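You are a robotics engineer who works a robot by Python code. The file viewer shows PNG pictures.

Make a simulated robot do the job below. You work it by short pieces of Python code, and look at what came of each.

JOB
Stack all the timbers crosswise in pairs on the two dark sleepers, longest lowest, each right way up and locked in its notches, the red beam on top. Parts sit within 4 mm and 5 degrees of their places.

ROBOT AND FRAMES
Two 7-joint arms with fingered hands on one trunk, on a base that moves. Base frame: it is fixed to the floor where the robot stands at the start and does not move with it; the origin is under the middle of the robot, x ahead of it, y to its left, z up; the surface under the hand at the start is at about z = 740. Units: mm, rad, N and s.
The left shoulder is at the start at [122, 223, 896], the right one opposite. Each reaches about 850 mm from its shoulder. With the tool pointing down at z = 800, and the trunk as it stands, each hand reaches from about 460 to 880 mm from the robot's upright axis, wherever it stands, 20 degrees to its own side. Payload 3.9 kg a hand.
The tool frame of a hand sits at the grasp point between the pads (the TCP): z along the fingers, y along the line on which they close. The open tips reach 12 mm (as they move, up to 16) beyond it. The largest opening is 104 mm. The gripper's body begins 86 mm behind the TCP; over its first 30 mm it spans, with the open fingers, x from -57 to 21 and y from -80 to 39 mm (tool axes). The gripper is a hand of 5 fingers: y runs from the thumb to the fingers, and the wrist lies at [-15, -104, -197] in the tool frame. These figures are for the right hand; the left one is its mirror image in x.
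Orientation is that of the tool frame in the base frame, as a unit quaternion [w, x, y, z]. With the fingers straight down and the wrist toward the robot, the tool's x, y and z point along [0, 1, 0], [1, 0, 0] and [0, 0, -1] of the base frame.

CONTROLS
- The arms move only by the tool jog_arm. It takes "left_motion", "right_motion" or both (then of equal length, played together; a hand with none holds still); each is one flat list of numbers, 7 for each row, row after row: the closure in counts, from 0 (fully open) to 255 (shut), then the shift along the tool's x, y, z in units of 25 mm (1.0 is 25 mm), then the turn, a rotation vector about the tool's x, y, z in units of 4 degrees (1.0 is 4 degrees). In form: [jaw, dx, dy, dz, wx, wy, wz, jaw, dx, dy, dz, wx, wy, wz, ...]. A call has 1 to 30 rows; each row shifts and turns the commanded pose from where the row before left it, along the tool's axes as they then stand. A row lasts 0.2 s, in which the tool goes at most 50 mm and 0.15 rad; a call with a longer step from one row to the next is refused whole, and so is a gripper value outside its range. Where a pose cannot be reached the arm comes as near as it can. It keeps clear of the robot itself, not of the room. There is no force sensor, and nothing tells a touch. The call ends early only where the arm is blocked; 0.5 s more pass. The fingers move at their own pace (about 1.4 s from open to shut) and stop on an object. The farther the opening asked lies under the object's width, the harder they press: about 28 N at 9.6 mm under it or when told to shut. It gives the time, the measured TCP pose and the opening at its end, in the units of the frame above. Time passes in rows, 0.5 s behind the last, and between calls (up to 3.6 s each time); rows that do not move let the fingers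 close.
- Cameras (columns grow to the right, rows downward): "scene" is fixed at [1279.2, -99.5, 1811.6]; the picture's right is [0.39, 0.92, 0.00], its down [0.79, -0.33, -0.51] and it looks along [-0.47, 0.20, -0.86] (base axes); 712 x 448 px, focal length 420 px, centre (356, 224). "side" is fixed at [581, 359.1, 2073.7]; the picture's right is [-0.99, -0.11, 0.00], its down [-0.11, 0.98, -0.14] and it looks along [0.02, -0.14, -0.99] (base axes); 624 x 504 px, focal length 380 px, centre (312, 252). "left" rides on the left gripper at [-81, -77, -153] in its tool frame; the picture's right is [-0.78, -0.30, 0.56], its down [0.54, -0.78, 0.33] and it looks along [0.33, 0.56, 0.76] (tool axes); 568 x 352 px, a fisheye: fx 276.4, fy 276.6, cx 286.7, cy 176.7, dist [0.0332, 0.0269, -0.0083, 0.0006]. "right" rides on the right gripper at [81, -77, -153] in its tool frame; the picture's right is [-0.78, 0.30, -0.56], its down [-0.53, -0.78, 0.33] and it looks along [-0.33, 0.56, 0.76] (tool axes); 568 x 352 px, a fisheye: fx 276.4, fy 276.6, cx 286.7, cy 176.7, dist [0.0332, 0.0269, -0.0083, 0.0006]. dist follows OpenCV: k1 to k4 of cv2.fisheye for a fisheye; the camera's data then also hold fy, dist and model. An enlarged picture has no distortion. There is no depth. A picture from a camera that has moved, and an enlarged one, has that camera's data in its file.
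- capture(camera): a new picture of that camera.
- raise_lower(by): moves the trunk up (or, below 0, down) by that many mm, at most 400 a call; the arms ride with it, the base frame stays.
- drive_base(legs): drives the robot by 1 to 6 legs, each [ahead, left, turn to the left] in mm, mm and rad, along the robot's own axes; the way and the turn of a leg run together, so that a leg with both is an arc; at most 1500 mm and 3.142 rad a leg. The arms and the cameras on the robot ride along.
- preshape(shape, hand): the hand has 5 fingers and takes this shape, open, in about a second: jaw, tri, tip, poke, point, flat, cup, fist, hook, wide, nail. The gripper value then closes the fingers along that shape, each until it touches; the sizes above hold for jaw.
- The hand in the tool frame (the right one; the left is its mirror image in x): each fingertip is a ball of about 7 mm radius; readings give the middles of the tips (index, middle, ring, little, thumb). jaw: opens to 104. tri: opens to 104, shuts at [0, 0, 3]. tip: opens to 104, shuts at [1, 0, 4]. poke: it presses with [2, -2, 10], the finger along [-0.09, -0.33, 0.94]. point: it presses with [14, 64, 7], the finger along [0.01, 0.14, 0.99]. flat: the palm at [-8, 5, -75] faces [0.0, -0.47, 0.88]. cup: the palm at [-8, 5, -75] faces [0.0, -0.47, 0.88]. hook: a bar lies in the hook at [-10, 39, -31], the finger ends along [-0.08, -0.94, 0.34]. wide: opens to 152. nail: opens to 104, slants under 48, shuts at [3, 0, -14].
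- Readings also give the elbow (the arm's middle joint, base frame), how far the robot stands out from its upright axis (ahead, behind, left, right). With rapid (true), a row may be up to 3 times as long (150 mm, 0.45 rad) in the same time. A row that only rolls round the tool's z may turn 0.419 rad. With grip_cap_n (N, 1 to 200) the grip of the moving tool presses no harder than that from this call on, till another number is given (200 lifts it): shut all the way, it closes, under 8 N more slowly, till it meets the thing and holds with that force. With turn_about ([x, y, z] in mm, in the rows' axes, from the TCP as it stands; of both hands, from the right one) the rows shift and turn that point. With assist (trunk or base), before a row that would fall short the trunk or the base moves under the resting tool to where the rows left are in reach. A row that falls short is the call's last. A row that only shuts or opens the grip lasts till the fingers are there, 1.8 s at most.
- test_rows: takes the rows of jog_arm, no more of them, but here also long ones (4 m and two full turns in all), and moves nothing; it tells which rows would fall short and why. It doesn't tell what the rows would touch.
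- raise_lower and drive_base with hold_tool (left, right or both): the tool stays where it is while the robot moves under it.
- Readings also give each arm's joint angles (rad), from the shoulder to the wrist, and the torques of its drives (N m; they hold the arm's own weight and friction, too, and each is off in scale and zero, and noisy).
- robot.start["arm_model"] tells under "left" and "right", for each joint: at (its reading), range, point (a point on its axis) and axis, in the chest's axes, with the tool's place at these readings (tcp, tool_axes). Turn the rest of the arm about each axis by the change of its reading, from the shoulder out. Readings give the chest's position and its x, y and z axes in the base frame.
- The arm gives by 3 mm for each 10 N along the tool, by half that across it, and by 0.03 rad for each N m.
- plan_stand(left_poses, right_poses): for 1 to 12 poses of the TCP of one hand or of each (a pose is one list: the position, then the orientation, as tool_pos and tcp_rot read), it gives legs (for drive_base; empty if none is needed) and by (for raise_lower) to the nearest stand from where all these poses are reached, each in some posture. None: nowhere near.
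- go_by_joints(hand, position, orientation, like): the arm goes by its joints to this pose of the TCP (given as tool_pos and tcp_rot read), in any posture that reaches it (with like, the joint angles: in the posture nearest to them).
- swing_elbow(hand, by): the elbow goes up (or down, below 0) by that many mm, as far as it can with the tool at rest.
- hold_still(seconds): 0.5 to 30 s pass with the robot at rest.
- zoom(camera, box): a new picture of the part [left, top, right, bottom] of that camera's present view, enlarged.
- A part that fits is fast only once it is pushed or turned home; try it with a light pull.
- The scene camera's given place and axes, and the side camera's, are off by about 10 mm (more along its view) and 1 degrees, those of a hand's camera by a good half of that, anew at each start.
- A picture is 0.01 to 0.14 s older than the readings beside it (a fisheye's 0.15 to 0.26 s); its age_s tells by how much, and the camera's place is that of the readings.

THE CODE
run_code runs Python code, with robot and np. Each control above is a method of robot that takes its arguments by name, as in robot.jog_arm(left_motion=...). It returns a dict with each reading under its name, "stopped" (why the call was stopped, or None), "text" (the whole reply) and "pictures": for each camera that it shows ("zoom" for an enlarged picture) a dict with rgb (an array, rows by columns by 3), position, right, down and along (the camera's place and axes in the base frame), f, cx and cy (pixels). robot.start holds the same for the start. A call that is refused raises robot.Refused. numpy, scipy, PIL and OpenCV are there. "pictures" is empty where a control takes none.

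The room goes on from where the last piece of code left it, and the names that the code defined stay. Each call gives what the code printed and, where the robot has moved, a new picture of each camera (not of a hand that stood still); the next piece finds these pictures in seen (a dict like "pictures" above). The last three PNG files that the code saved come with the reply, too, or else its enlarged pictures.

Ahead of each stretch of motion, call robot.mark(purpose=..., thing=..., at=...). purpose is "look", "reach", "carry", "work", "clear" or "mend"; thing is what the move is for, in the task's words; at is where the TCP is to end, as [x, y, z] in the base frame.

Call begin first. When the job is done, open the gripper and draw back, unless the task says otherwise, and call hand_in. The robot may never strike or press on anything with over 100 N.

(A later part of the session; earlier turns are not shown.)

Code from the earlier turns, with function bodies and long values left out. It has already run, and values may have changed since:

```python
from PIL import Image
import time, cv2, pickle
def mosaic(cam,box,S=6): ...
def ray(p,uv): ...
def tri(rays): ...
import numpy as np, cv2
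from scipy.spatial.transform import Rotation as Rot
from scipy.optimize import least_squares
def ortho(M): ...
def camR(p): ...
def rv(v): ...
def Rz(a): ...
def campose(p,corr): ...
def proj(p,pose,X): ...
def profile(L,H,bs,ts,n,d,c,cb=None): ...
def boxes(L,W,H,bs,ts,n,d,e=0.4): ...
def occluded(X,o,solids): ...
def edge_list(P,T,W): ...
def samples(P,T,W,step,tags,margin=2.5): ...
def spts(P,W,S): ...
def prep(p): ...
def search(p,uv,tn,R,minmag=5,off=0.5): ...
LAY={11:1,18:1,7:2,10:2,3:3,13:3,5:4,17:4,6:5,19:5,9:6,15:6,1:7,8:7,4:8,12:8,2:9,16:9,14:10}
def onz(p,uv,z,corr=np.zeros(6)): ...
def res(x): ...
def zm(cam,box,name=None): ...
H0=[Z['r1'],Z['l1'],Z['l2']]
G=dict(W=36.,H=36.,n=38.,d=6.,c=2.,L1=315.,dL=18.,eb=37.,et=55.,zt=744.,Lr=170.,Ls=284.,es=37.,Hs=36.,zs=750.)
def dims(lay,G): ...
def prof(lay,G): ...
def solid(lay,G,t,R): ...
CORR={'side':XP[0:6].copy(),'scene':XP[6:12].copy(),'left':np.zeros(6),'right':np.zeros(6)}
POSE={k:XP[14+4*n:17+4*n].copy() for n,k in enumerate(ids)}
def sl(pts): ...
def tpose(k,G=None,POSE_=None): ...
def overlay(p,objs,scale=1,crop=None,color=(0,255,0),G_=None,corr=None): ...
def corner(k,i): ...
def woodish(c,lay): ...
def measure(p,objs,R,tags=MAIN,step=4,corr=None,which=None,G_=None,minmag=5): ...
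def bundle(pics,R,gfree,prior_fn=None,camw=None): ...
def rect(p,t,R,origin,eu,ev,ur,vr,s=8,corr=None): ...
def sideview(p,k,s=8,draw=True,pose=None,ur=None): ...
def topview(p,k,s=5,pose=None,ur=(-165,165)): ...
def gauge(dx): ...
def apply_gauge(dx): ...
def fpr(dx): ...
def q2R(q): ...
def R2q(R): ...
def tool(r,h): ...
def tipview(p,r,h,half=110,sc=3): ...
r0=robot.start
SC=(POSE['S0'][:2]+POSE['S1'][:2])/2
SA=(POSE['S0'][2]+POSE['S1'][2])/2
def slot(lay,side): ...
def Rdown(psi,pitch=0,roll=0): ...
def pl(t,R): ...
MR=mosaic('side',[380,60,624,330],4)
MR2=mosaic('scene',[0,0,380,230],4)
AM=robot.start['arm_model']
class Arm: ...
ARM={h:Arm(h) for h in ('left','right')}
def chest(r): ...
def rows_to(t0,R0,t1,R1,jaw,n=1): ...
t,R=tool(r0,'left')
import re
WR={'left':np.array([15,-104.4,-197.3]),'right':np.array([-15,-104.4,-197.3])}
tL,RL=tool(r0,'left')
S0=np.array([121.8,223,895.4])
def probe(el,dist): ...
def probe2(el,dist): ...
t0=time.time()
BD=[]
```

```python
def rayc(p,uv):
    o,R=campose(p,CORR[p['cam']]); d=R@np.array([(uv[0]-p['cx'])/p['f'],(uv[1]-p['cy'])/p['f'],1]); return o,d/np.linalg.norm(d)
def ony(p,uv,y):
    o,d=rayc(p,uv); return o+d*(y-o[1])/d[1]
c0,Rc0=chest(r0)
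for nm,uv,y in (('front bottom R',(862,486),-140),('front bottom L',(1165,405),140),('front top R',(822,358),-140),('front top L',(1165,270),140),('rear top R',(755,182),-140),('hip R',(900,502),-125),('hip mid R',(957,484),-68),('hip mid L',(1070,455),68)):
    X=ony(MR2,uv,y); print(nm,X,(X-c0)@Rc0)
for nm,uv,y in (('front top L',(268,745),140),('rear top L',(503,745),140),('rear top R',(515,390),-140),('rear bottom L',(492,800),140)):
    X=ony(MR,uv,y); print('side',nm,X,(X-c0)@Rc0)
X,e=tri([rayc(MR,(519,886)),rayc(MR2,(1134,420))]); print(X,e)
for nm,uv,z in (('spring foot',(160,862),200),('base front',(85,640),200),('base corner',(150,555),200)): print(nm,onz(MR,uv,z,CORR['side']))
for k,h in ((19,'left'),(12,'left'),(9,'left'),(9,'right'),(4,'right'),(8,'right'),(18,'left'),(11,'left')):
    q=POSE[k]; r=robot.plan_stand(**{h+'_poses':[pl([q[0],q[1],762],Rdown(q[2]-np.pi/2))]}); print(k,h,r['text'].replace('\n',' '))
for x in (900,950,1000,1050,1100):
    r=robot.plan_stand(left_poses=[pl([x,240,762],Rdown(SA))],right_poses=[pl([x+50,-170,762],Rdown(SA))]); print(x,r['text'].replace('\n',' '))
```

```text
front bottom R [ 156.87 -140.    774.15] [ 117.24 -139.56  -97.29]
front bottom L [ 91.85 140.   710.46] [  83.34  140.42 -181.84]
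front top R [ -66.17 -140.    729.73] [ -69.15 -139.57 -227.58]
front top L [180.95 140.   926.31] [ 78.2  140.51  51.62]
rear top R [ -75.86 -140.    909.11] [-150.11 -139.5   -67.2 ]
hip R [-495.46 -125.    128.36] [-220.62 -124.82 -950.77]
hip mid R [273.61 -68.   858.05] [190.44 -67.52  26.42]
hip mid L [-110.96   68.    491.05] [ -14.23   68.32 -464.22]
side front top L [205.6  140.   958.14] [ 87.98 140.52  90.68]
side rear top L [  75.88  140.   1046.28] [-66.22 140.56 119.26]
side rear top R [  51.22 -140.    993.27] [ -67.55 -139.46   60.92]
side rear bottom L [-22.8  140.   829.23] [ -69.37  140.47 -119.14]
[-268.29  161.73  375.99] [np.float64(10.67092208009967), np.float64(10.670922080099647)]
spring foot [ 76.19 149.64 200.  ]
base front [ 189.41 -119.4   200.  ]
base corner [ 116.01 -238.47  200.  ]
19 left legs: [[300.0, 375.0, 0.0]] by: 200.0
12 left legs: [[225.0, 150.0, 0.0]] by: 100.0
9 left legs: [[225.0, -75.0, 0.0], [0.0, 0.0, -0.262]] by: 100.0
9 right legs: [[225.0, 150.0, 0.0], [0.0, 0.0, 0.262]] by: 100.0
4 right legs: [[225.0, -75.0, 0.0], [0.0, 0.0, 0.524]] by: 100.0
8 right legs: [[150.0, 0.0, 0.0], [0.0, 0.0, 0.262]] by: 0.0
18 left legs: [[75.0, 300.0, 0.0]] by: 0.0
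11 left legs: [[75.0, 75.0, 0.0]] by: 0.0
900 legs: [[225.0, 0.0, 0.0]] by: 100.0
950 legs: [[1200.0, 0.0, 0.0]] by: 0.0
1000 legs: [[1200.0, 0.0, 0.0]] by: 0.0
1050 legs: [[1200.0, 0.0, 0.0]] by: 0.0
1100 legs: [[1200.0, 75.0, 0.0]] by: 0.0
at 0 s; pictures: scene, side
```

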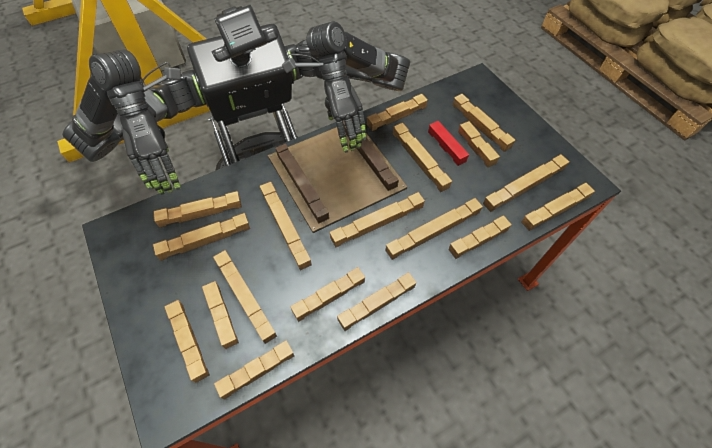

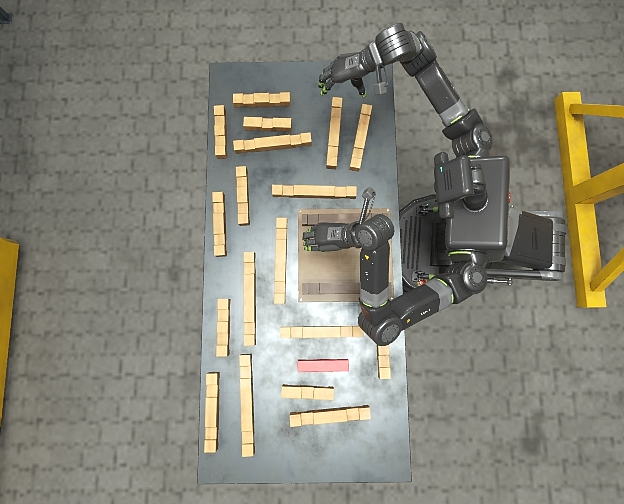

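```python
def ikall(h,t,R,c,Rc,nsw=72):
    """all swivel solutions; returns q (n,7), elbow (n,3, base), margin (n,)"""
    sg=1 if h=='left' else -1; lim=ARM[h].lim
    Sx=np.array([36.4,223.1*sg,-0.4]); Wc=Rc.T@(t+R@WR[h]-c)-Sx; D=np.linalg.norm(Wc)
    e=np.array([21.2,0,-327.5]); f=np.array([-19.2,0,-302.5]); le,lf=np.linalg.norm(e),np.linalg.norm(f)
    cs=(D*D-le*le-lf*lf)/(2*le*lf)
    if abs(cs)>1: return None
    q4=np.arccos(cs)+np.arctan2(21.2,327.5)+np.arctan2(19.2,302.5)
    R4=rv([0,-q4,0]); w0=e+R4@f; a=w0/D; b=Wc/D
    ax=np.cross(a,b); Ra=rv(ax/np.linalg.norm(ax)*np.arctan2(np.linalg.norm(ax),a@b))
    ph=np.linspace(0,2*np.pi,nsw,endpoint=False); Rs=Rot.from_rotvec(ph[:,None]*b).as_matrix()@Ra
    R0=np.array([[0,.8,-.6],[1,0,0],[0,-.6,-.8]])
    E=Rot.from_matrix(Rs).as_euler('YXZ'); Rw=np.transpose(Rs@R4,(0,2,1))@(Rc.T@R@R0.T); F=Rot.from_matrix(Rw).as_euler('ZYZ')
    wrap=lambda x:(x+np.pi)%(2*np.pi)-np.pi; out=[]
    for E2 in (E,np.c_[E[:,0]+np.pi,np.pi-E[:,1],E[:,2]+np.pi]):
        for F2 in (F,np.c_[F[:,0]+np.pi,-F[:,1],F[:,2]+np.pi]):
            out.append(wrap(np.c_[-E2[:,0],sg*E2[:,1],sg*E2[:,2],np.full(nsw,q4),sg*F2[:,0],-F2[:,1],sg*F2[:,2]]))
    Q=np.concatenate(out); El=np.tile((Rs@e+Sx)@Rc.T+c,(4,1))
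    return Q,El,np.minimum(Q-lim[:,0],lim[:,1]-Q).min(1)
for h in ARM:
    Q,El,mg=ikall(h,*tool(r0,h),c0,Rc0,720); i=np.abs(Q-r0[h+'_joint angles']).sum(1).argmin(); print(Q[i],r0[h+'_joint angles'],El[i],r0[h+'_elbow'])
def T2B(u,v): return SC+Rz(SA)[:2,:2]@np.array([u,v])
def B2T(p): return Rz(SA)[:2,:2].T@(np.array(p[:2])-SC)
TRK={0:(125,895,0.41),100:(55,990,0.2),150:(33,1040,0.12),200:(20,1090,0.08),250:(13,1140,0.05),340:(13,1230,0.0)}
def chest_at(u0,v0,by,turn=0):
    sx,sz,pt=TRK[by]; Rc=Rz(SA+turn)@rv([0,pt,0]); return np.r_[T2B(u0,v0),0]+Rz(SA+turn)@[sx,0,sz]-Rc@[36.4,0,-.4],Rc
def psi_for(h,a):
    """heading of the tool's y for a timber whose axis heads a"""
    c=[(a+s*np.pi/2-SA+np.pi)%(2*np.pi)-np.pi for s in(-1,1)]; pref=-0.7 if h=='left' else 0.7
    return min(c,key=lambda x:abs(x-pref))+SA
def best(h,t,psi,ch,br=None):
    r=ikall(h,np.array(t,float),Rdown(psi),*ch)
    if r is None: return 'far'
    Q,El,mg=r; m=(Q[:,5]<0) if h=='left' else (Q[:,5]>0); m&=np.abs(Q[:,1])<np.pi/2
    i=np.where(m,mg,-9).argmax(); return f'm={mg[i]:.2f} q={Q[i]} elb={np.r_[B2T(El[i]),El[i][2]].round(0)}'
PLAN=[((-370,250),[('p','right',11),('p','left',18)]),((-440,0),[('s','right',1,1),('s','left',1,-1),('p','right',7),('p','left',10),('s','right',2,-1),('s','left',2,1),('p','left',13),('s','left',3,-1)]),
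((-340,-230),[('p','right',3),('s','right',3,1)]),((-440,100),[('p','right',5),('p','left',17),('s','right',4,-1),('s','left',4,1),('p','right',6),('s','right',5,-1)]),
((-260,200),[('p','left',19),('p','right',9)]),((-460,0),[('s','left',5,1),('s','right',6,-1),('p','left',15),('s','left',6,1)]),((-310,-450),[('p','left',8),('p','right',1)]),
((-440,0),[('s','left',7,1),('s','right',7,-1)]),((-265,-105),[('p','left',12),('p','right',4)]),((-380,-100),[('s','right',8,-1),('s','left',8,1)]),((-330,-230),[('p','right',2),('s','right',9,1)]),((-400,100),[('p','left',16),('s','left',9,-1),('p','left',14),('s','left',10,0)])]
for by in (200,):
  for st,acts in PLAN:
    ch=chest_at(*st,by); print(st)
    for a in acts:
        h=a[1]
        if a[0]=='p': q=POSE[a[2]]; print('  ',a,best(h,[q[0],q[1],764],psi_for(h,q[2]),ch))
        else: t,an=slot(a[2],a[3]); print('  ',a,best(h,t+[0,0,24+30],psi_for(h,an),ch))
```

```text
[ 2.28  0.57 -0.95  1.67  1.3  -2.01  0.95] [2.285, 0.572, -0.948, 1.681, 1.304, -2.016, 0.956] [389.88 386.15 990.78] [392.8, 385.5, 991.9]
[ 2.42  0.73 -0.97  1.49 -1.78  2.01 -2.48] [2.417, 0.733, -0.967, 1.501, -1.778, 2.012, -2.47] [ 348.68 -429.24 1013.33] [349.7, -430.7, 1015.5]
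(-370, 250)
   ('p', 'right', 11) m=0.59 q=[ 1.43  0.19 -1.55  0.75 -2.13  0.87 -2.39] elb=[ -32.  -13. 1018.]
   ('p', 'left', 18) m=0.76 q=[ 1.21  0.37 -0.94  0.8   0.73 -0.98  0.41] elb=[-63. 576. 968.]
(-440, 0)
   ('s', 'right', 1, 1) m=0.66 q=[ 1.68  0.27 -1.81  1.55 -2.2   1.21 -1.67] elb=[ -99. -291. 1094.]
   ('s', 'left', 1, -1) m=0.23 q=[ 1.56  0.28 -1.75  2.29  0.79 -1.76  1.99] elb=[-101.  294. 1057.]
   ('p', 'right', 7) m=0.87 q=[ 1.48  0.71 -1.69  1.07 -0.92  1.11  1.74] elb=[-162. -420. 1042.]
   ('p', 'left', 10) m=0.51 q=[ 1.42  0.11 -1.57  0.89  0.88 -0.98  0.97] elb=[-101.  238. 1014.]
   ('s', 'right', 2, -1) m=0.68 q=[ 1.72  0.78 -1.8   1.74 -1.09  0.89  2.32] elb=[-172. -438. 1102.]
   ('s', 'left', 2, 1) m=0.77 q=[ 1.27  0.75 -1.19  1.74  1.72 -1.22 -0.7 ] elb=[-182.  433. 1004.]
   ('p', 'left', 13) m=0.75 q=[ 1.37  0.8  -1.5   1.11  2.11 -1.22 -1.44] elb=[-186.  443. 1025.]
   ('s', 'left', 3, -1) m=0.25 q=[ 1.69  0.3  -1.69  2.26  0.94 -1.71  1.95] elb=[-101.  301. 1102.]
(-340, -230)
   ('p', 'right', 3) m=0.53 q=[ 1.56  0.35 -2.01  0.57 -0.53  1.27  1.43] elb=[  -8. -547. 1051.]
   ('s', 'right', 3, 1) m=0.04 q=[ 1.57 -0.36 -1.56  1.24 -2.3   1.6  -1.56] elb=[ -22. -318. 1067.]
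(-440, 100)
   ('p', 'right', 5) m=0.52 q=[1.7  0.12 2.04 1.48 2.19 1.14 1.36] elb=[ -97. -180. 1096.]
   ('p', 'left', 17) m=0.58 q=[ 1.37  0.94 -1.53  0.78  2.23 -1.43 -1.78] elb=[-217.  575. 1033.]
   ('s', 'right', 4, -1) m=0.78 q=[ 1.74  0.97 -1.69  1.73 -1.02  1.1   2.19] elb=[-218. -381. 1105.]
   ('s', 'left', 4, 1) m=0.85 q=[ 1.54  0.48 -1.42  1.66  1.75 -1.09 -0.46] elb=[-122.  457. 1061.]
   ('p', 'right', 6) m=0.47 q=[1.73 0.07 2.06 1.87 2.31 1.27 1.15] elb=[ -95. -165. 1106.]
   ('s', 'right', 5, -1) m=0.11 q=[ 2.6   0.33 -2.44  2.41 -1.99  0.86 -1.04] elb=[-223. -217. 1335.]
(-260, 200)
   ('p', 'left', 19) m=0.61 q=[ 1.12  0.23 -0.14  0.64  0.31 -1.04 -0.12] elb=[ 46. 496. 947.]
   ('p', 'right', 9) m=0.30 q=[ 1.65 -0.1   2.24  0.74  1.6   0.66  2.2 ] elb=[  88.   -8. 1078.]
(-460, 0)
   ('s', 'left', 5, 1) m=0.70 q=[ 1.85  0.3  -1.76  1.63  1.11 -1.3   1.44] elb=[-127.  300. 1150.]
   ('s', 'right', 6, -1) m=0.64 q=[ 2.    0.63 -1.93  1.64 -0.83  0.92  2.31] elb=[-178. -400. 1178.]
   ('p', 'left', 15) m=0.12 q=[-0.02  0.16  0.33  2.39  0.33 -1.69 -0.09] elb=[-453.  282.  767.]
   ('s', 'left', 6, 1) m=0.86 q=[ 1.7   0.67 -1.49  1.64  1.99 -1.15 -0.66] elb=[-170.  409. 1104.]
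(-310, -450)
   ('p', 'left', 8) m=0.96 q=[ 1.43  0.56 -1.59  1.08  1.01 -0.86  0.8 ] elb=[  -8.  -71. 1026.]
   ('p', 'right', 1) m=0.55 q=[ 1.54  0.28 -1.95  0.58 -0.6   1.17  1.59] elb=[  27. -746. 1048.]
(-440, 0)
   ('s', 'left', 7, 1) m=0.69 q=[ 2.09  0.3  -1.88  1.76  1.3  -1.26  1.54] elb=[-129.  300. 1220.]
   ('s', 'right', 7, -1) m=0.37 q=[ 2.57  0.13 -2.18  2.14 -1.64  0.94 -1.2 ] elb=[-212. -250. 1342.]
(-265, -105)
   ('p', 'left', 12) m=0.80 q=[ 1.04  0.41 -0.36  0.83  0.55 -1.08 -0.03] elb=[ 15. 242. 932.]
   ('p', 'right', 4) m=0.43 q=[1.56 0.03 2.09 0.51 1.64 0.74 2.32] elb=[  79. -356. 1050.]
(-380, -100)
   ('s', 'right', 8, -1) m=0.47 q=[ 2.32  0.33 -2.1   1.81 -0.61  0.64  2.52] elb=[-105. -413. 1276.]
   ('s', 'left', 8, 1) m=0.56 q=[ 1.46  0.93 -1.03  1.95  1.95 -1.42 -0.53] elb=[-153.  376. 1061.]
(-330, -230)
   ('p', 'right', 2) m=0.44 q=[ 1.56  0.42 -2.11  0.48 -0.41  1.28  1.4 ] elb=[  -6. -571. 1051.]
   ('s', 'right', 9, 1) m=0.04 q=[ 2.06 -0.36 -1.56  1.37 -1.8   1.62 -1.42] elb=[ -36. -317. 1209.]
(-400, 100)
   ('p', 'left', 16) m=0.57 q=[ 1.45  0.77 -1.66  0.74  2.29 -1.41 -1.8 ] elb=[-136.  536. 1038.]
   ('s', 'left', 9, -1) m=0.43 q=[ 2.16  0.03 -1.63  1.88  1.42 -1.56  1.86] elb=[ -93.  310. 1248.]
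   ('p', 'left', 14) m=0.79 q=[ 1.24  0.94 -1.34  1.34  2.   -1.21 -1.34] elb=[-185.  575. 1011.]
   ('s', 'left', 10, 0) m=0.68 q=[ 1.98  0.28 -1.58  1.59  2.07 -1.02 -0.29] elb=[ -77.  392. 1194.]
at 0 s; pictures: none, as the robot has not moved
```

```python
LOG=[]
KEYS=[k for k in r0 if k not in('pictures','text','arm_model')]
def keep(r,tag=''):
    global RD
    RD=r; LOG.append((tag,{k:v for k,v in r.items() if k not in('pictures',)},{c:{k:v for k,v in p.items() if k!='rgb'} for c,p in r['pictures'].items()})); return r
def show(r=None):
    r=r or RD
    print('t',r['time'],'stopped',r['stopped'],'base',r.get('robot x, y, heading'),'chest',r.get('chest position'),'out',r.get('stands out'))
    for h in('left','right'):
        t,R=tool(r,h); print(' ',h,t,'psi %.2f'%np.degrees(np.arctan2(R[1,1],R[0,1])),'z',(R[:2,2]*57.3),'w',r[h+'_gripper_width'],'q',r[h+'_joint angles'],'elb',r[h+'_elbow'])
keep(r0,'start')
robot.mark(purpose='reach',thing='the two longest timbers',at=[561,158,999])
r=keep(robot.raise_lower(by=200,hold_tool='both'),'raise'); print(r['text'])
```

```text
time: 3.8
left_tool_pos: [562.1, 157.9, 997.3]
left_tcp_rot: [-0.001, 0.707, 0.708, -0.001]
left_gripper_width: 103.9
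left_shape: jaw
left_fingertips: [[-6.2, 58.2, 3.4], [11.8, 58.4, 4.2], [28.3, 59.9, 0.3], [42.4, 56.8, -19.6], [0.2, -59.2, 2.2]]
left_joint angles: [1.555, 0.689, -1.251, 1.759, 1.0, -1.499, 1.0]
left_joint torques: [15.84, -0.39, 7.9, 1.67, -0.93, 0.42, -0.04]
left_elbow: [295.0, 415.9, 1114.6]
right_tool_pos: [562.8, -258.7, 1049.9]
right_tcp_rot: [-0.001, 0.707, 0.707, -0.002]
right_gripper_width: 103.2
right_shape: jaw
right_fingertips: [[6.5, 57.9, 3.2], [-10.8, 59.1, 3.9], [-27.7, 58.6, 0.1], [-43.1, 56.8, -18.7], [0.1, -58.8, 1.7]]
right_joint angles: [1.655, 0.897, -1.216, 1.71, -1.97, 1.47, -2.379]
right_joint torques: [11.72, -1.06, 8.9, -0.42, -0.54, -0.59, -0.1]
right_elbow: [249.5, -465.5, 1142.1]
trunk travel left (down, up): [-250.0, 141.0]
robot x, y, heading: [-2.9, 0.4, -0.001]
stands out: [638.0, 393.0, 490.0, 543.0]
chest position: [-6.3, -1.0, 1135.5]
chest axes: [[0.9972, 0.0, -0.0745], [0.0, 1.0, 0.0004], [0.0745, -0.0004, 0.9972]]
at 4 s; pictures: scene, side
```

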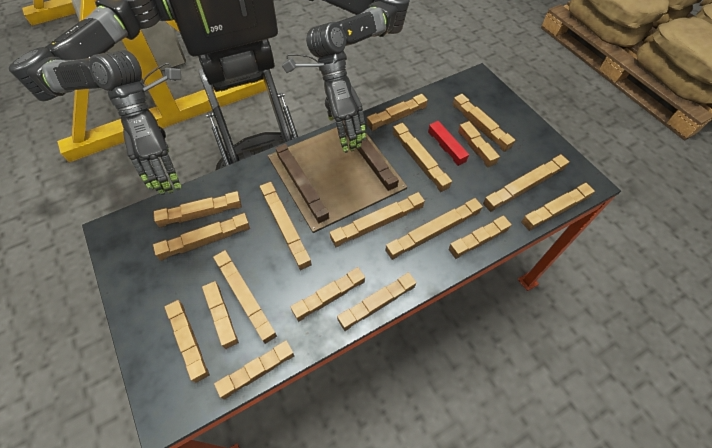

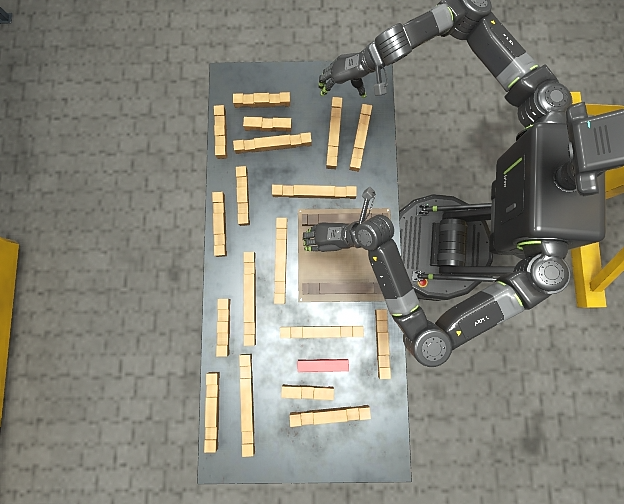

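```python
MR=mosaic('side',[370,90,624,330],4); Image.fromarray(MR['rgb']).save('a.png')
MR2=mosaic('scene',[130,0,370,200],5); Image.fromarray(MR2['rgb']).save('b.png')
c1,Rc1=chest(RD)
for h in ARM:
    t,R,Ps,As=ARM[h].fk(np.array(RD[h+'_joint angles'])); print(h,Rc1@t+c1,RD[h+'_tool_pos'],Ps[1]@Rc1.T+c1)
```

```text
left [559.75 156.74 999.62] [562.1, 157.9, 997.3] [  29.92  222.4  1132.41]
right [ 559.6  -258.94 1052.93] [562.8, -258.7, 1049.9] [  29.95 -223.7  1132.4 ]
at 4 s; pictures: a.png, b.png
```

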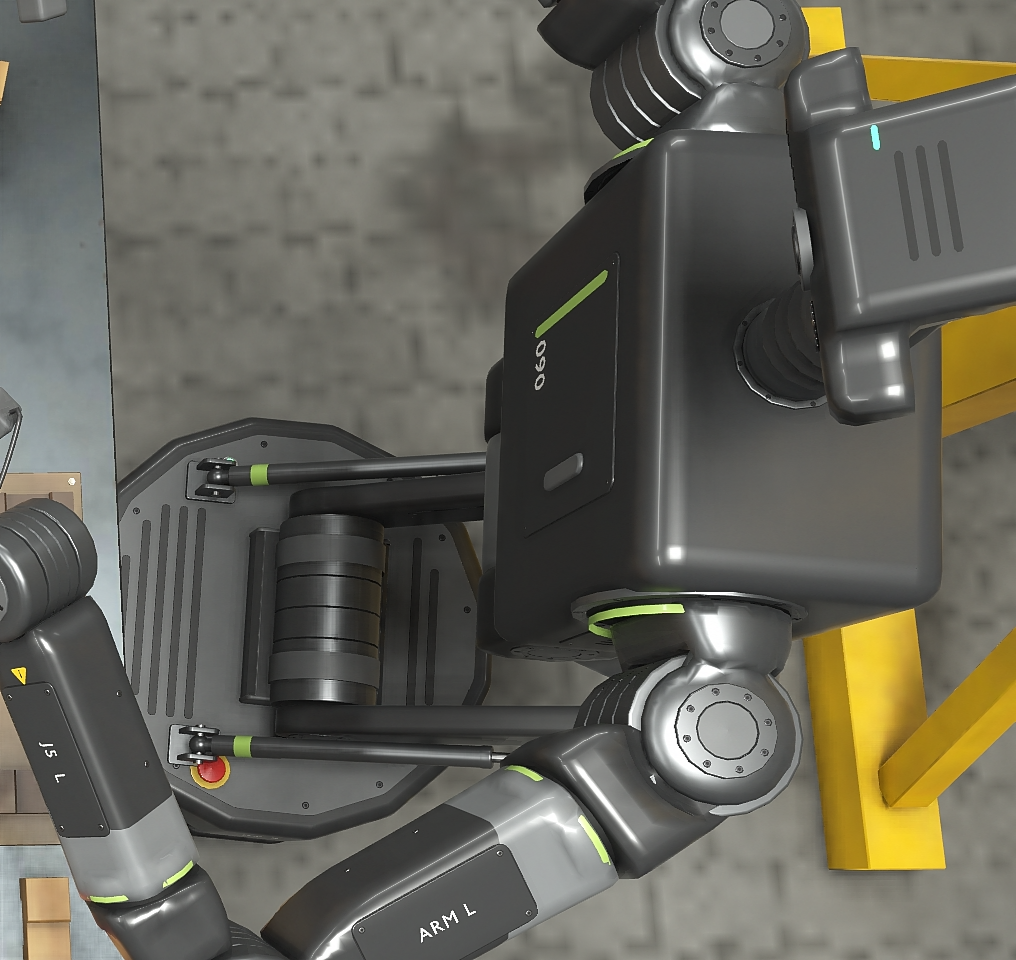

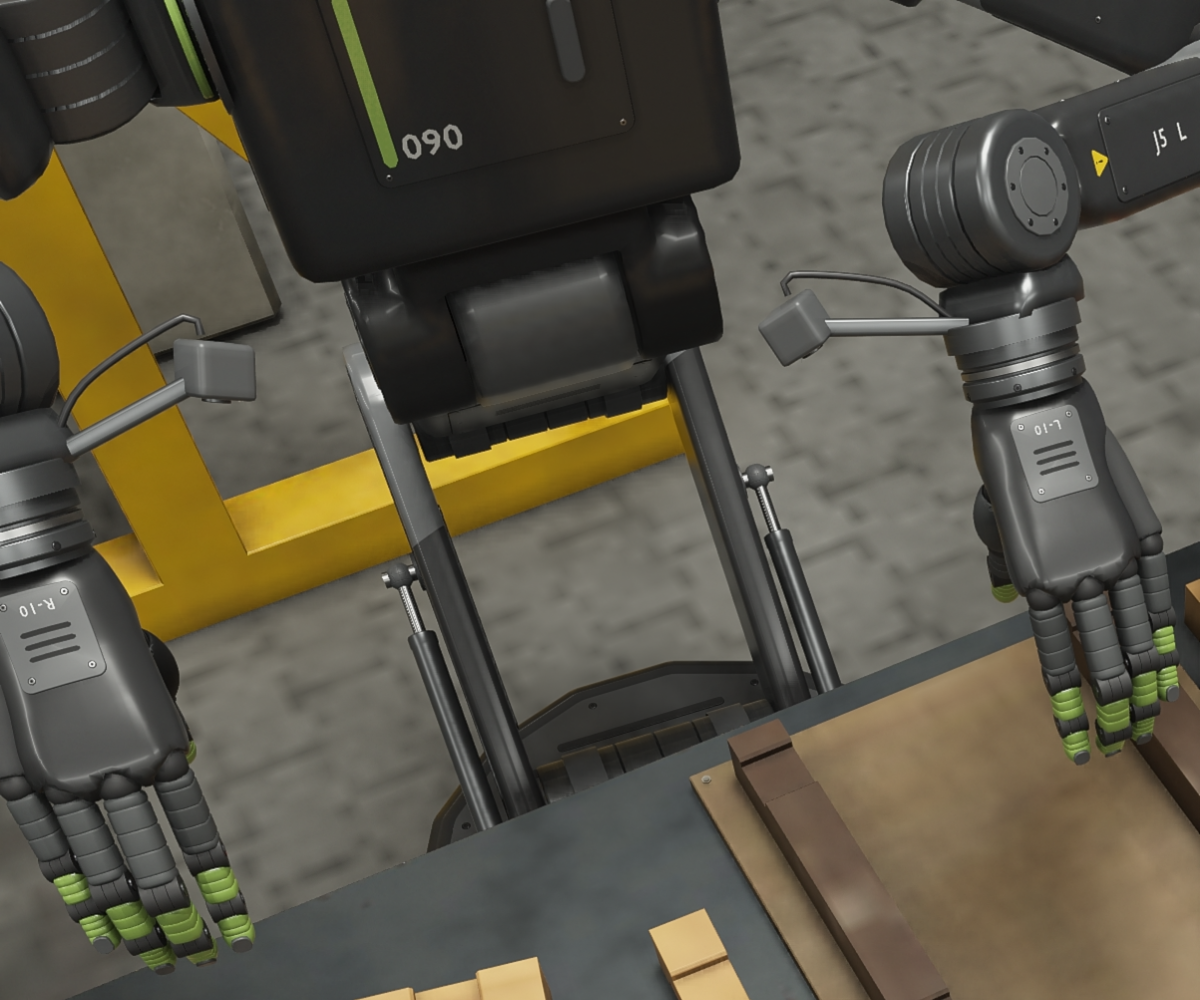

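```python
TRK[200]=(33,1132.4,0.0745)
def cmdpose(h):
    """pose from which the next rows start, read from dry runs (fingertips at the last pose)"""
    ft=np.array(RD[h+'_fingertips']); A=[];B=[]; rng=np.random.default_rng(1)
    for d in ([0,0,0],[1500,0,0],[-1500,0,0],[0,1500,0],[0,-1500,0],[0,0,-1500]):
        d=np.array(d)+rng.uniform(-.5,.5,3)
        r=robot.test_rows(**{h+'_motion':[0,*map(float,d/25),0,0,0]})
        k=[k for k in r if 'fingertips at the last' in k][0]; A.append(ft+d); B.append(np.array(r[k]))
    A=np.concatenate(A);B=np.concatenate(B); R=ortho((B-B.mean(0)).T@(A-A.mean(0))); t=B.mean(0)-R@A.mean(0)
    return t,R,np.abs(A@R.T+t-B).max()
for h in('left','right'):
    t,R,e=cmdpose(h); print(h,t,np.degrees(Rot.from_matrix(R@Rdown(0).T).as_rotvec()),e)
def base(): return np.array(RD['robot x, y, heading'],float)
def leg_to(u,v,turn=0,frm=None):
    b=base() if frm is None else frm; th=SA+turn-b[2]; d=Rz(b[2]+th/2)[:2,:2].T@(T2B(u,v)-b[:2])
    if abs(th)>1e-6: d=d/(np.sin(th/2)/(th/2))
    return [float(d[0]),float(d[1]),float(th)]
ch=chest_at(-365,270,200)
for h,k in(('right',11),('left',18)): q=POSE[k]; print(best(h,[q[0],q[1],764],psi_for(h,q[2]),ch))
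print(leg_to(-365,270),T2B(-365,270))
robot.mark(purpose='reach',thing='the two longest timbers',at=[float(POSE[18][0]),float(POSE[18][1]),765])
r=keep(robot.drive_base(legs=[leg_to(-365,270)]),'drive'); show(); print(B2T(base()),r['text'][:200])
for h in('left','right'):
    t,R,e=cmdpose(h); print(h,t,np.degrees(Rot.from_matrix(R@Rdown(0).T).as_rotvec()),e)
```

```text
Traceback (most recent call last):
  File "code24", line 12, in <module>
    t,R,e=cmdpose(h); print(h,t,np.degrees(Rot.from_matrix(R@Rdown(0).T).as_rotvec()),e)
          ~~~~~~~^^^
  File "code24", line 7, in cmdpose
    r=robot.test_rows(**{h+'_motion':[0,*map(float,d/25),0,0,0]})
Refused: 60.01794597788549 is not a number from -60 to 60
at 4 s; pictures: scene, side
```

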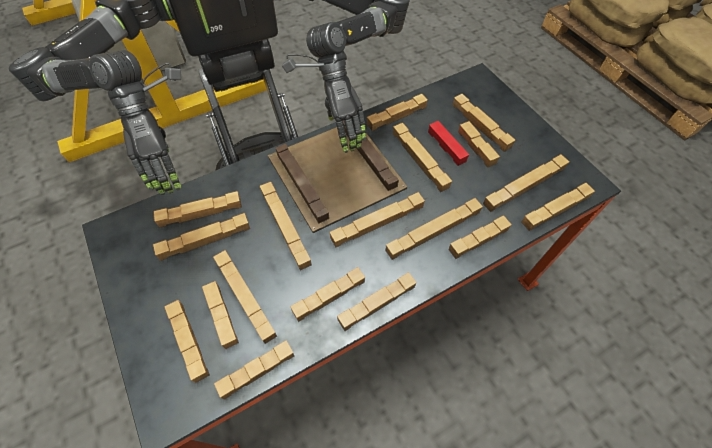

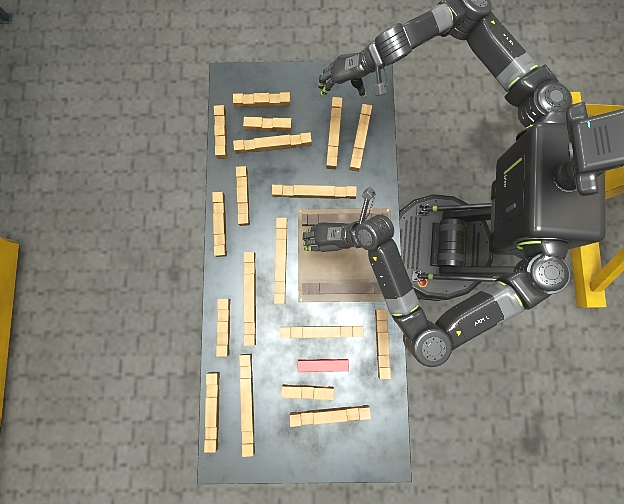

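```python
def cmdpose(h):
    """pose from which the next rows start, read from dry runs (fingertips at the last pose)"""
    ft=np.array(RD[h+'_fingertips']); A=[];B=[]; rng=np.random.default_rng(1)
    for d in ([0,0,0],[1000,0,0],[-1000,0,0],[0,1000,0],[0,-1000,0],[0,0,-1000]):
        d=np.array(d)+rng.uniform(-.5,.5,3)
        r=robot.test_rows(**{h+'_motion':[0,*map(float,d/25),0,0,0]})
        k=[k for k in r if 'fingertips at the last' in k][0]; A.append(ft+d); B.append(np.array(r[k]))
    A=np.concatenate(A);B=np.concatenate(B); R=ortho((B-B.mean(0)).T@(A-A.mean(0))); t=B.mean(0)-R@A.mean(0)
    return t,R,np.abs(A@R.T+t-B).max()
t0=time.time()
for h in('left','right'):
    t,R,e=cmdpose(h); print(h,t,np.degrees(Rot.from_matrix(R@Rdown(0).T).as_rotvec()),e)
print(time.time()-t0)
def base(): return np.array(RD['robot x, y, heading'],float)
def leg_to(u,v,turn=0,frm=None):
    b=base() if frm is None else frm; th=SA+turn-b[2]; d=Rz(b[2]+th/2)[:2,:2].T@(T2B(u,v)-b[:2])
    if abs(th)>1e-6: d=d/(np.sin(th/2)/(th/2))
    return [float(d[0]),float(d[1]),float(th)]
ch=chest_at(-365,270,200)
for h,k in(('right',11),('left',18)): q=POSE[k]; print(best(h,[q[0],q[1],764],psi_for(h,q[2]),ch))
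print(leg_to(-365,270),T2B(-365,270))
robot.mark(purpose='reach',thing='the two longest timbers',at=[float(POSE[18][0]),float(POSE[18][1]),765])
r=keep(robot.drive_base(legs=[leg_to(-365,270)]),'drive'); show(); print(B2T(base()),r['text'][:200])
for h in('left','right'):
    t,R,e=cmdpose(h); print(h,t,np.degrees(Rot.from_matrix(R@Rdown(0).T).as_rotvec()),e)
```

```text
left [561.01 157.94 999.02] [-0.    0.04  0.06] 1.1537919299282748
right [ 561.47 -258.85 1052.81] [-0.    0.02  0.  ] 0.9822669253919685
6.859156847000122
m=0.66 q=[ 1.35  0.26 -1.58  0.84 -2.2   0.82 -2.32] elb=[ -24.  -17. 1040.]
m=0.83 q=[ 1.28  0.43 -1.39  0.87  0.92 -0.82  0.66] elb=[ -45.  611. 1026.]
[120.88479045027661, 383.385549453145, 0.12341270112024853] [ 94.44 390.17]
t 6.4 stopped None base [100.7, 385.3, 0.125] chest [91.6, 385.9, 1134.7] out [638.0, 393.0, 489.0, 546.0]
  left [636.1 611.8 999.7] psi 6.97 z [-0.25  0.07] w 103.9 q [1.557, 0.689, -1.251, 1.763, 1.0, -1.503, 1.0] elb [338.4, 840.3, 1113.7]
  right [ 687.7  198.7 1052. ] psi 7.06 z [-0.25  0.07] w 103.2 q [1.656, 0.899, -1.213, 1.71, -1.969, 1.471, -2.379] elb [400.7, -46.1, 1142.8]
[-359.38  264.41] time: 6.4
left_tool_pos: [636.1, 611.8, 999.7]
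left_tcp_rot: [-0.002, 0.663, 0.749, -0.001]
left_gripper_width: 103.9
left_shape: jaw
left_fingertips: [[-6.2, 58.2, 3.4], [11.8, 58.4, 4.2], [28.3, 59.
left [636.27 614.49 999.44] [-0.    0.07  6.99] 1.0622660552821799
right [ 687.42  200.79 1052.87] [0.01 0.1  6.99] 0.8655620175329091
at 6 s; pictures: scene, right, left, side
```

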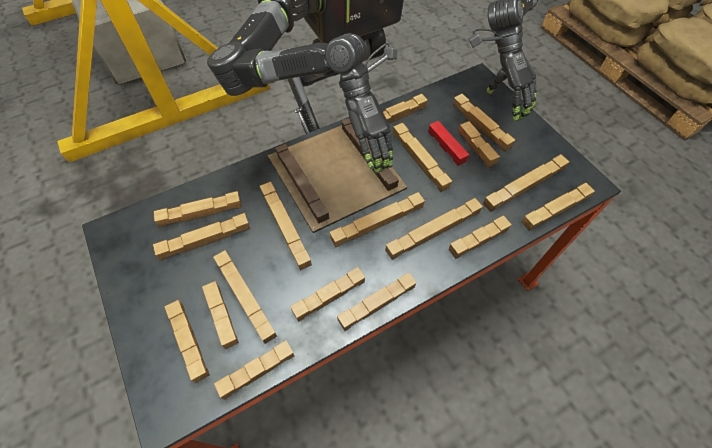

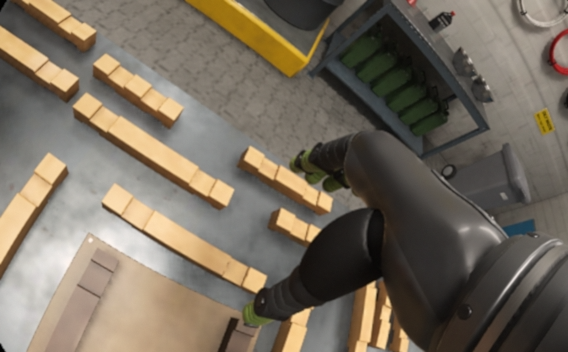

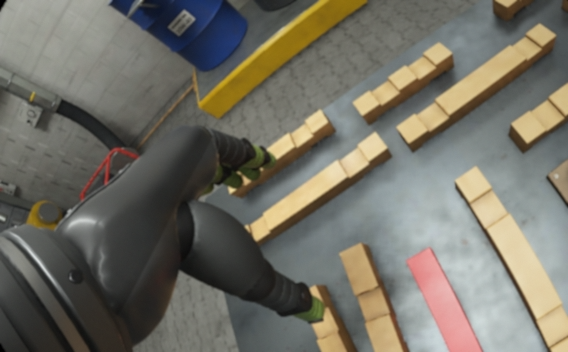

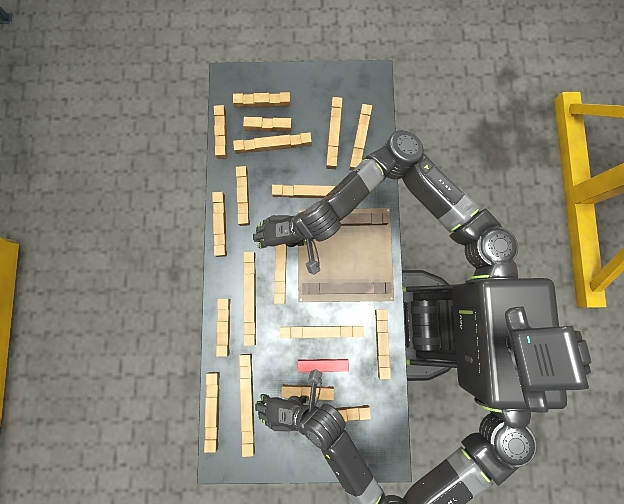

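```python
STATE={k:tpose(k) for k in POSE}   # present pose (t,R) of every part
def objs_now(skip=()): return [(LAY[k],*STATE[k]) for k in STATE if k not in skip]
def fitcam(pics,objs,Rs=(8,4,2.5),corr=None):
    c=(CORR[pics[0]['cam']] if corr is None else corr).copy()
    for R in Rs:
        D=[]
        for p in pics:
            for m in measure(p,objs,R,corr=c):
                l,t,Rm=objs[m['n']]; X,_=spts(prof(l,G)[0],G['W'],m['S']); D.append((p,X@Rm.T+t,m['q'],m['nn']))
        def f(x):
            return np.concatenate([((proj(p,campose(p,x),X)-q)*nn).sum(1) for p,X,q,nn in D])
        s=least_squares(f,c,x_scale=[1,1,1,.002,.002,.002],loss='cauchy',f_scale=max(.4,R/6)); c=s.x
    return c,len(s.fun),np.median(np.abs(s.fun))
def handpics(h,boxes=None):
    if boxes is None: boxes=([60,30,240,210],[60,170,250,345],[170,80,310,230])
    if h=='left': boxes=[[568-b[2],b[1],568-b[0],b[3]] for b in boxes]
    return [zm(h,b) for b in boxes]
CAL=[]
def calib(h,pics,cp,tag='',skip=()):
    c,n,e=fitcam(pics,objs_now(skip)); o,R=campose(pics[0],c); t,Rt=cp[:2]
    CAL.append(dict(h=h,o=o,R=R,t=t,Rt=Rt,rd=tool(RD,h),given=(pics[0]['position'],pics[0]['R0']),tag=tag))
    print(h,'n',n,'e %.2f'%e,'corr',c[:3],np.degrees(c[3:]),'| in cmd tool',Rt.T@(o-t),np.degrees(Rot.from_matrix(Rt.T@R).as_rotvec()),'| given in cmd',Rt.T@(pics[0]['position']-t))
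    return c
calib('left',[p for p in H0 if p['cam']=='left'],(np.array([561.01,157.94,999.02]),Rdown(np.radians(.06))),'start')
calib('right',[p for p in H0 if p['cam']=='right'],(np.array([561.47,-258.85,1052.81]),Rdown(0)),'start')
CMD={h:cmdpose(h)[:2] for h in ARM}
for h in ARM:
    pics=handpics(h); calib(h,pics,CMD[h],'A')
```

```text
left n 3175 e 0.28 corr [ 1.89  0.66 -4.83] [-0.23  0.4   0.39] | in cmd tool [ -83.59  -79.26 -153.79] [ -38.17  -37.82 -143.47] | given in cmd [ -80.86  -75.49 -151.38]
right n 2904 e 0.19 corr [ 1.49 -2.38 -3.41] [ 0.22  0.28 -0.01] | in cmd tool [  83.3   -75.57 -156.51] [-38.76  38.74 143.46] | given in cmd [  82.05  -75.97 -152.29]
left n 1241 e 0.20 corr [-3.63  4.01 -1.2 ] [-0.33  0.66  0.24] | in cmd tool [ -79.96  -80.22 -153.48] [ -38.03  -37.73 -143.63] | given in cmd [ -84.52  -77.51 -151.86]
right n 1369 e 0.14 corr [-2.15 -6.26 -7.26] [ 0.05  0.31 -0.18] | in cmd tool [  86.68  -76.64 -156.5 ] [-38.86  38.69 143.41] | given in cmd [  79.26  -76.82 -150.07]
at 6 s; pictures: scene, side, 342_zoom.png, 343_zoom.png, 344_zoom.png
```

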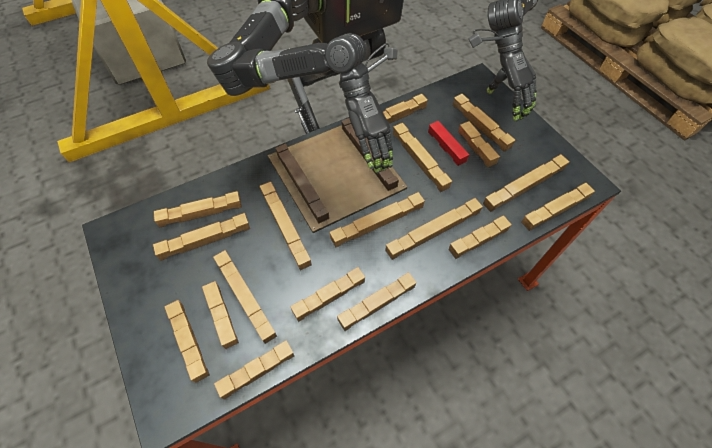

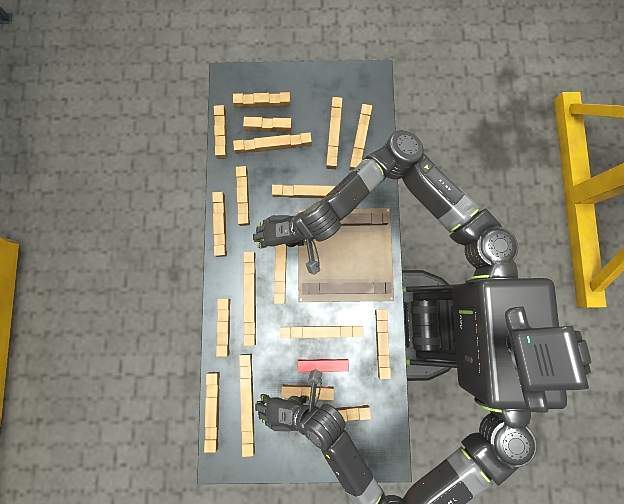

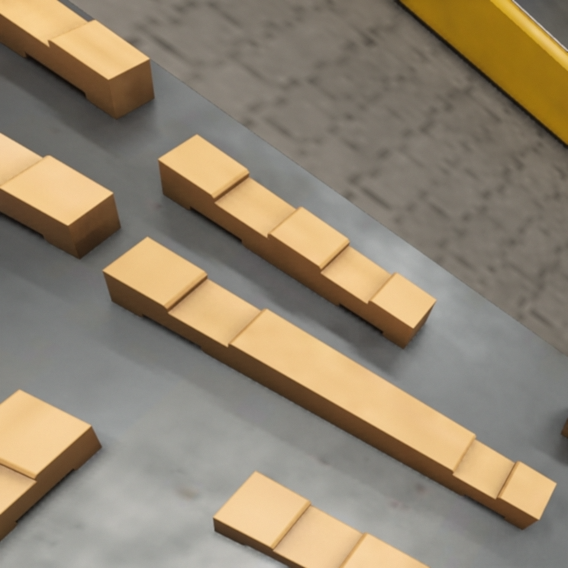

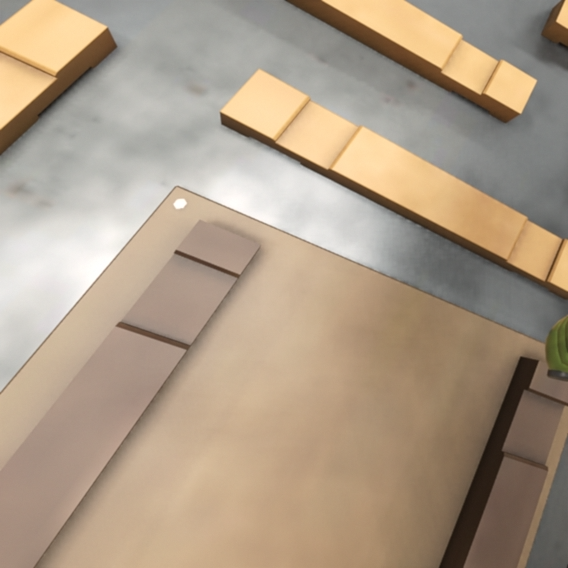

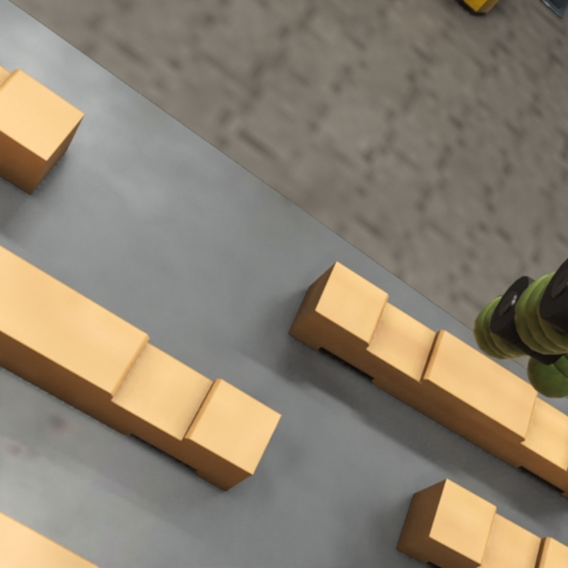

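```python
def R2v(R):
    """(psi, tilt x, tilt y): R = tilt * Rdown(psi)"""
    z=R[:,2]; ax=np.cross([0,0,-1.],z); n=np.linalg.norm(ax); tv=ax/n*np.arcsin(n) if n>1e-9 else np.zeros(3)
    R2=rv(-tv)@R; return np.array([np.arctan2(R2[1,1],R2[0,1]),tv[0],tv[1]])
def v2R(v): return rv([v[1],v[2],0])@Rdown(v[0])
JAW={'left':0.,'right':0.}
def jaw_for(w): return 255*(1-w/104)
def WP(t,R,jaw,blend=0,v=None): return dict(x=np.r_[t,R2v(R),jaw],b=blend,v=v)
def dense(h,wps):
    P=[np.r_[CMD[h][0],R2v(CMD[h][1]),JAW[h]]]+[w['x'] for w in wps]; B=[0]+[w['b'] for w in wps]; V=[w['v'] or 44 for w in wps]
    dist=lambda a,b:max(np.linalg.norm((b-a)[:3]),330*np.linalg.norm((b-a)[3:6]),1e-6)
    X=[P[0]];VV=[V[0]];cur=P[0]
    for i in range(1,len(P)):
        if i<len(P)-1 and B[i]>0:
            l0,l1=dist(P[i-1],P[i]),dist(P[i],P[i+1])
            f0=min(B[i]/l0,1.0 if i==1 else .5, dist(cur,P[i])/l0); f1=min(B[i]/l1,1.0 if i==len(P)-2 else .5)
            a=P[i]+(P[i-1]-P[i])*f0; b=P[i]+(P[i+1]-P[i])*f1
        else: a=b=P[i]
        n=max(1,int(dist(cur,a)/1.0))
        for f in np.arange(1,n+1)/n: X.append(cur+(a-cur)*f);VV.append(V[i-1])
        if a is not b:
            for f in np.arange(1,61)/60: X.append((1-f)**2*a+2*f*(1-f)*P[i]+f*f*b);VV.append(V[i-1]*(1-f)+V[i]*f)
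        cur=b
    X=np.array(X); ds=np.array([dist(a,b) for a,b in zip(X[:-1],X[1:])]); v=np.array(VV,float); acc=16.
    v[0]=min(v[0],3);v[-1]=min(v[-1],2)
    for i in range(1,len(v)): v[i]=min(v[i],np.sqrt(v[i-1]**2+2*acc*ds[i-1]))
    for i in range(len(v)-2,-1,-1): v[i]=min(v[i],np.sqrt(v[i+1]**2+2*acc*.7*ds[i]))
    return X,np.r_[0,np.cumsum(ds/((v[1:]+v[:-1])/2))]
def plan(moves,stretch=True):
    D={h:dense(h,w) for h,w in moves.items()}; N=max(1,max(int(np.ceil(T[-1])) for X,T in D.values())); out={}
    for h,(X,T) in D.items():
        n=N if stretch else max(1,int(np.ceil(T[-1])))
        ts=np.minimum(np.arange(1,N+1)/n,1)*T[-1]; out[h]=np.array([np.interp(ts,T,X[:,j]) for j in range(7)]).T
    return out
def torows(h,Y):
    t,R=CMD[h]; rows=[]
    for y in Y:
        R1=v2R(y[3:6]); rows+=[float(np.clip(round(y[6]),0,255)),*map(float,R.T@(y[:3]-t)/25),*map(float,np.degrees(Rot.from_matrix(R.T@R1).as_rotvec())/4)]; t,R=y[:3],R1
    return rows
def check(Ys):
    ok=True
    for h,Y in Ys.items():
        tx=robot.test_rows(**{h+'_motion':torows(h,Y[:30])})['text'].split('\n')[0]
        if 'every row is in reach' not in tx: ok=False; print(h,tx)
    return ok
def run(Ys,tag='',**kw):
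    N=len(next(iter(Ys.values())))
    for i in range(0,N,30):
        part={h:Y[i:i+30] for h,Y in Ys.items()}
        r=keep(robot.jog_arm(**{h+'_motion':torows(h,Y) for h,Y in part.items()},**kw),tag)
        for h,Y in part.items(): CMD[h]=(Y[-1,:3].copy(),v2R(Y[-1,3:6])); JAW[h]=float(np.clip(round(Y[-1,6]),0,255))
        if r['stopped'] or 'short' in r['text']: print('!!',r['text']); raise RuntimeError('stopped')
    return r
def go(moves,tag='',stretch=True,**kw):
    Ys=plan(moves,stretch); print('rows',len(next(iter(Ys.values()))))
    if not check(Ys): raise RuntimeError('out of reach')
    return run(Ys,tag,**kw)
# camera mounts in the tool frame (first estimate, from the start pose)
MOUNT={c['h']:(c['Rt'].T@(c['o']-c['t']),c['Rt'].T@c['R']) for c in CAL if c['tag']=='start'}
OFF=np.mean([c['o']-(c['t']+c['Rt']@MOUNT[c['h']][0]) for c in CAL if c['tag']=='A'],0); print('world - commanded',OFF)
GH=25.  # TCP height over the timber's bottom
def grasp_pose(h,k,shift=4):
    t,R=STATE[k]; Rt=Rdown(psi_for(h,np.arctan2(R[1,0],R[0,0])))
    return t+[0,0,GH]+Rt[:,0]*shift*(1 if h=='right' else -1),Rt
mv={}
for h,k in(('right',11),('left',18)):
    t,R=grasp_pose(h,k); t=t-OFF; mv[h]=[WP(t+[0,0,110],R,jaw_for(62),70),WP(t+[0,0,40],R,jaw_for(62))]
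robot.mark(purpose='reach',thing='the two longest timbers',at=[float(a) for a in t])
go(mv,'pre1'); show()
```

```text
world - commanded [-1.43  3.36 -0.16]
rows 11
t 9.9 stopped None base [100.7, 385.5, 0.125] chest [93.3, 390.1, 1134.5] out [767.0, 393.0, 428.0, 376.0]
  left [765.1 693.5 805.4] psi 9.66 z [-0.01  0.16] w 62.5 q [1.306, 0.471, -1.314, 0.991, 0.871, -0.951, 0.684] elb [369.1, 779.0, 1036.6]
  right [800.6 356.5 805.9] psi 7.54 z [-0.16 -0.01] w 62.4 q [1.351, 0.309, -1.421, 0.97, -2.288, 0.97, -2.332] elb [468.0, 130.9, 1041.7]
at 10 s; pictures: scene, right, left, side
```

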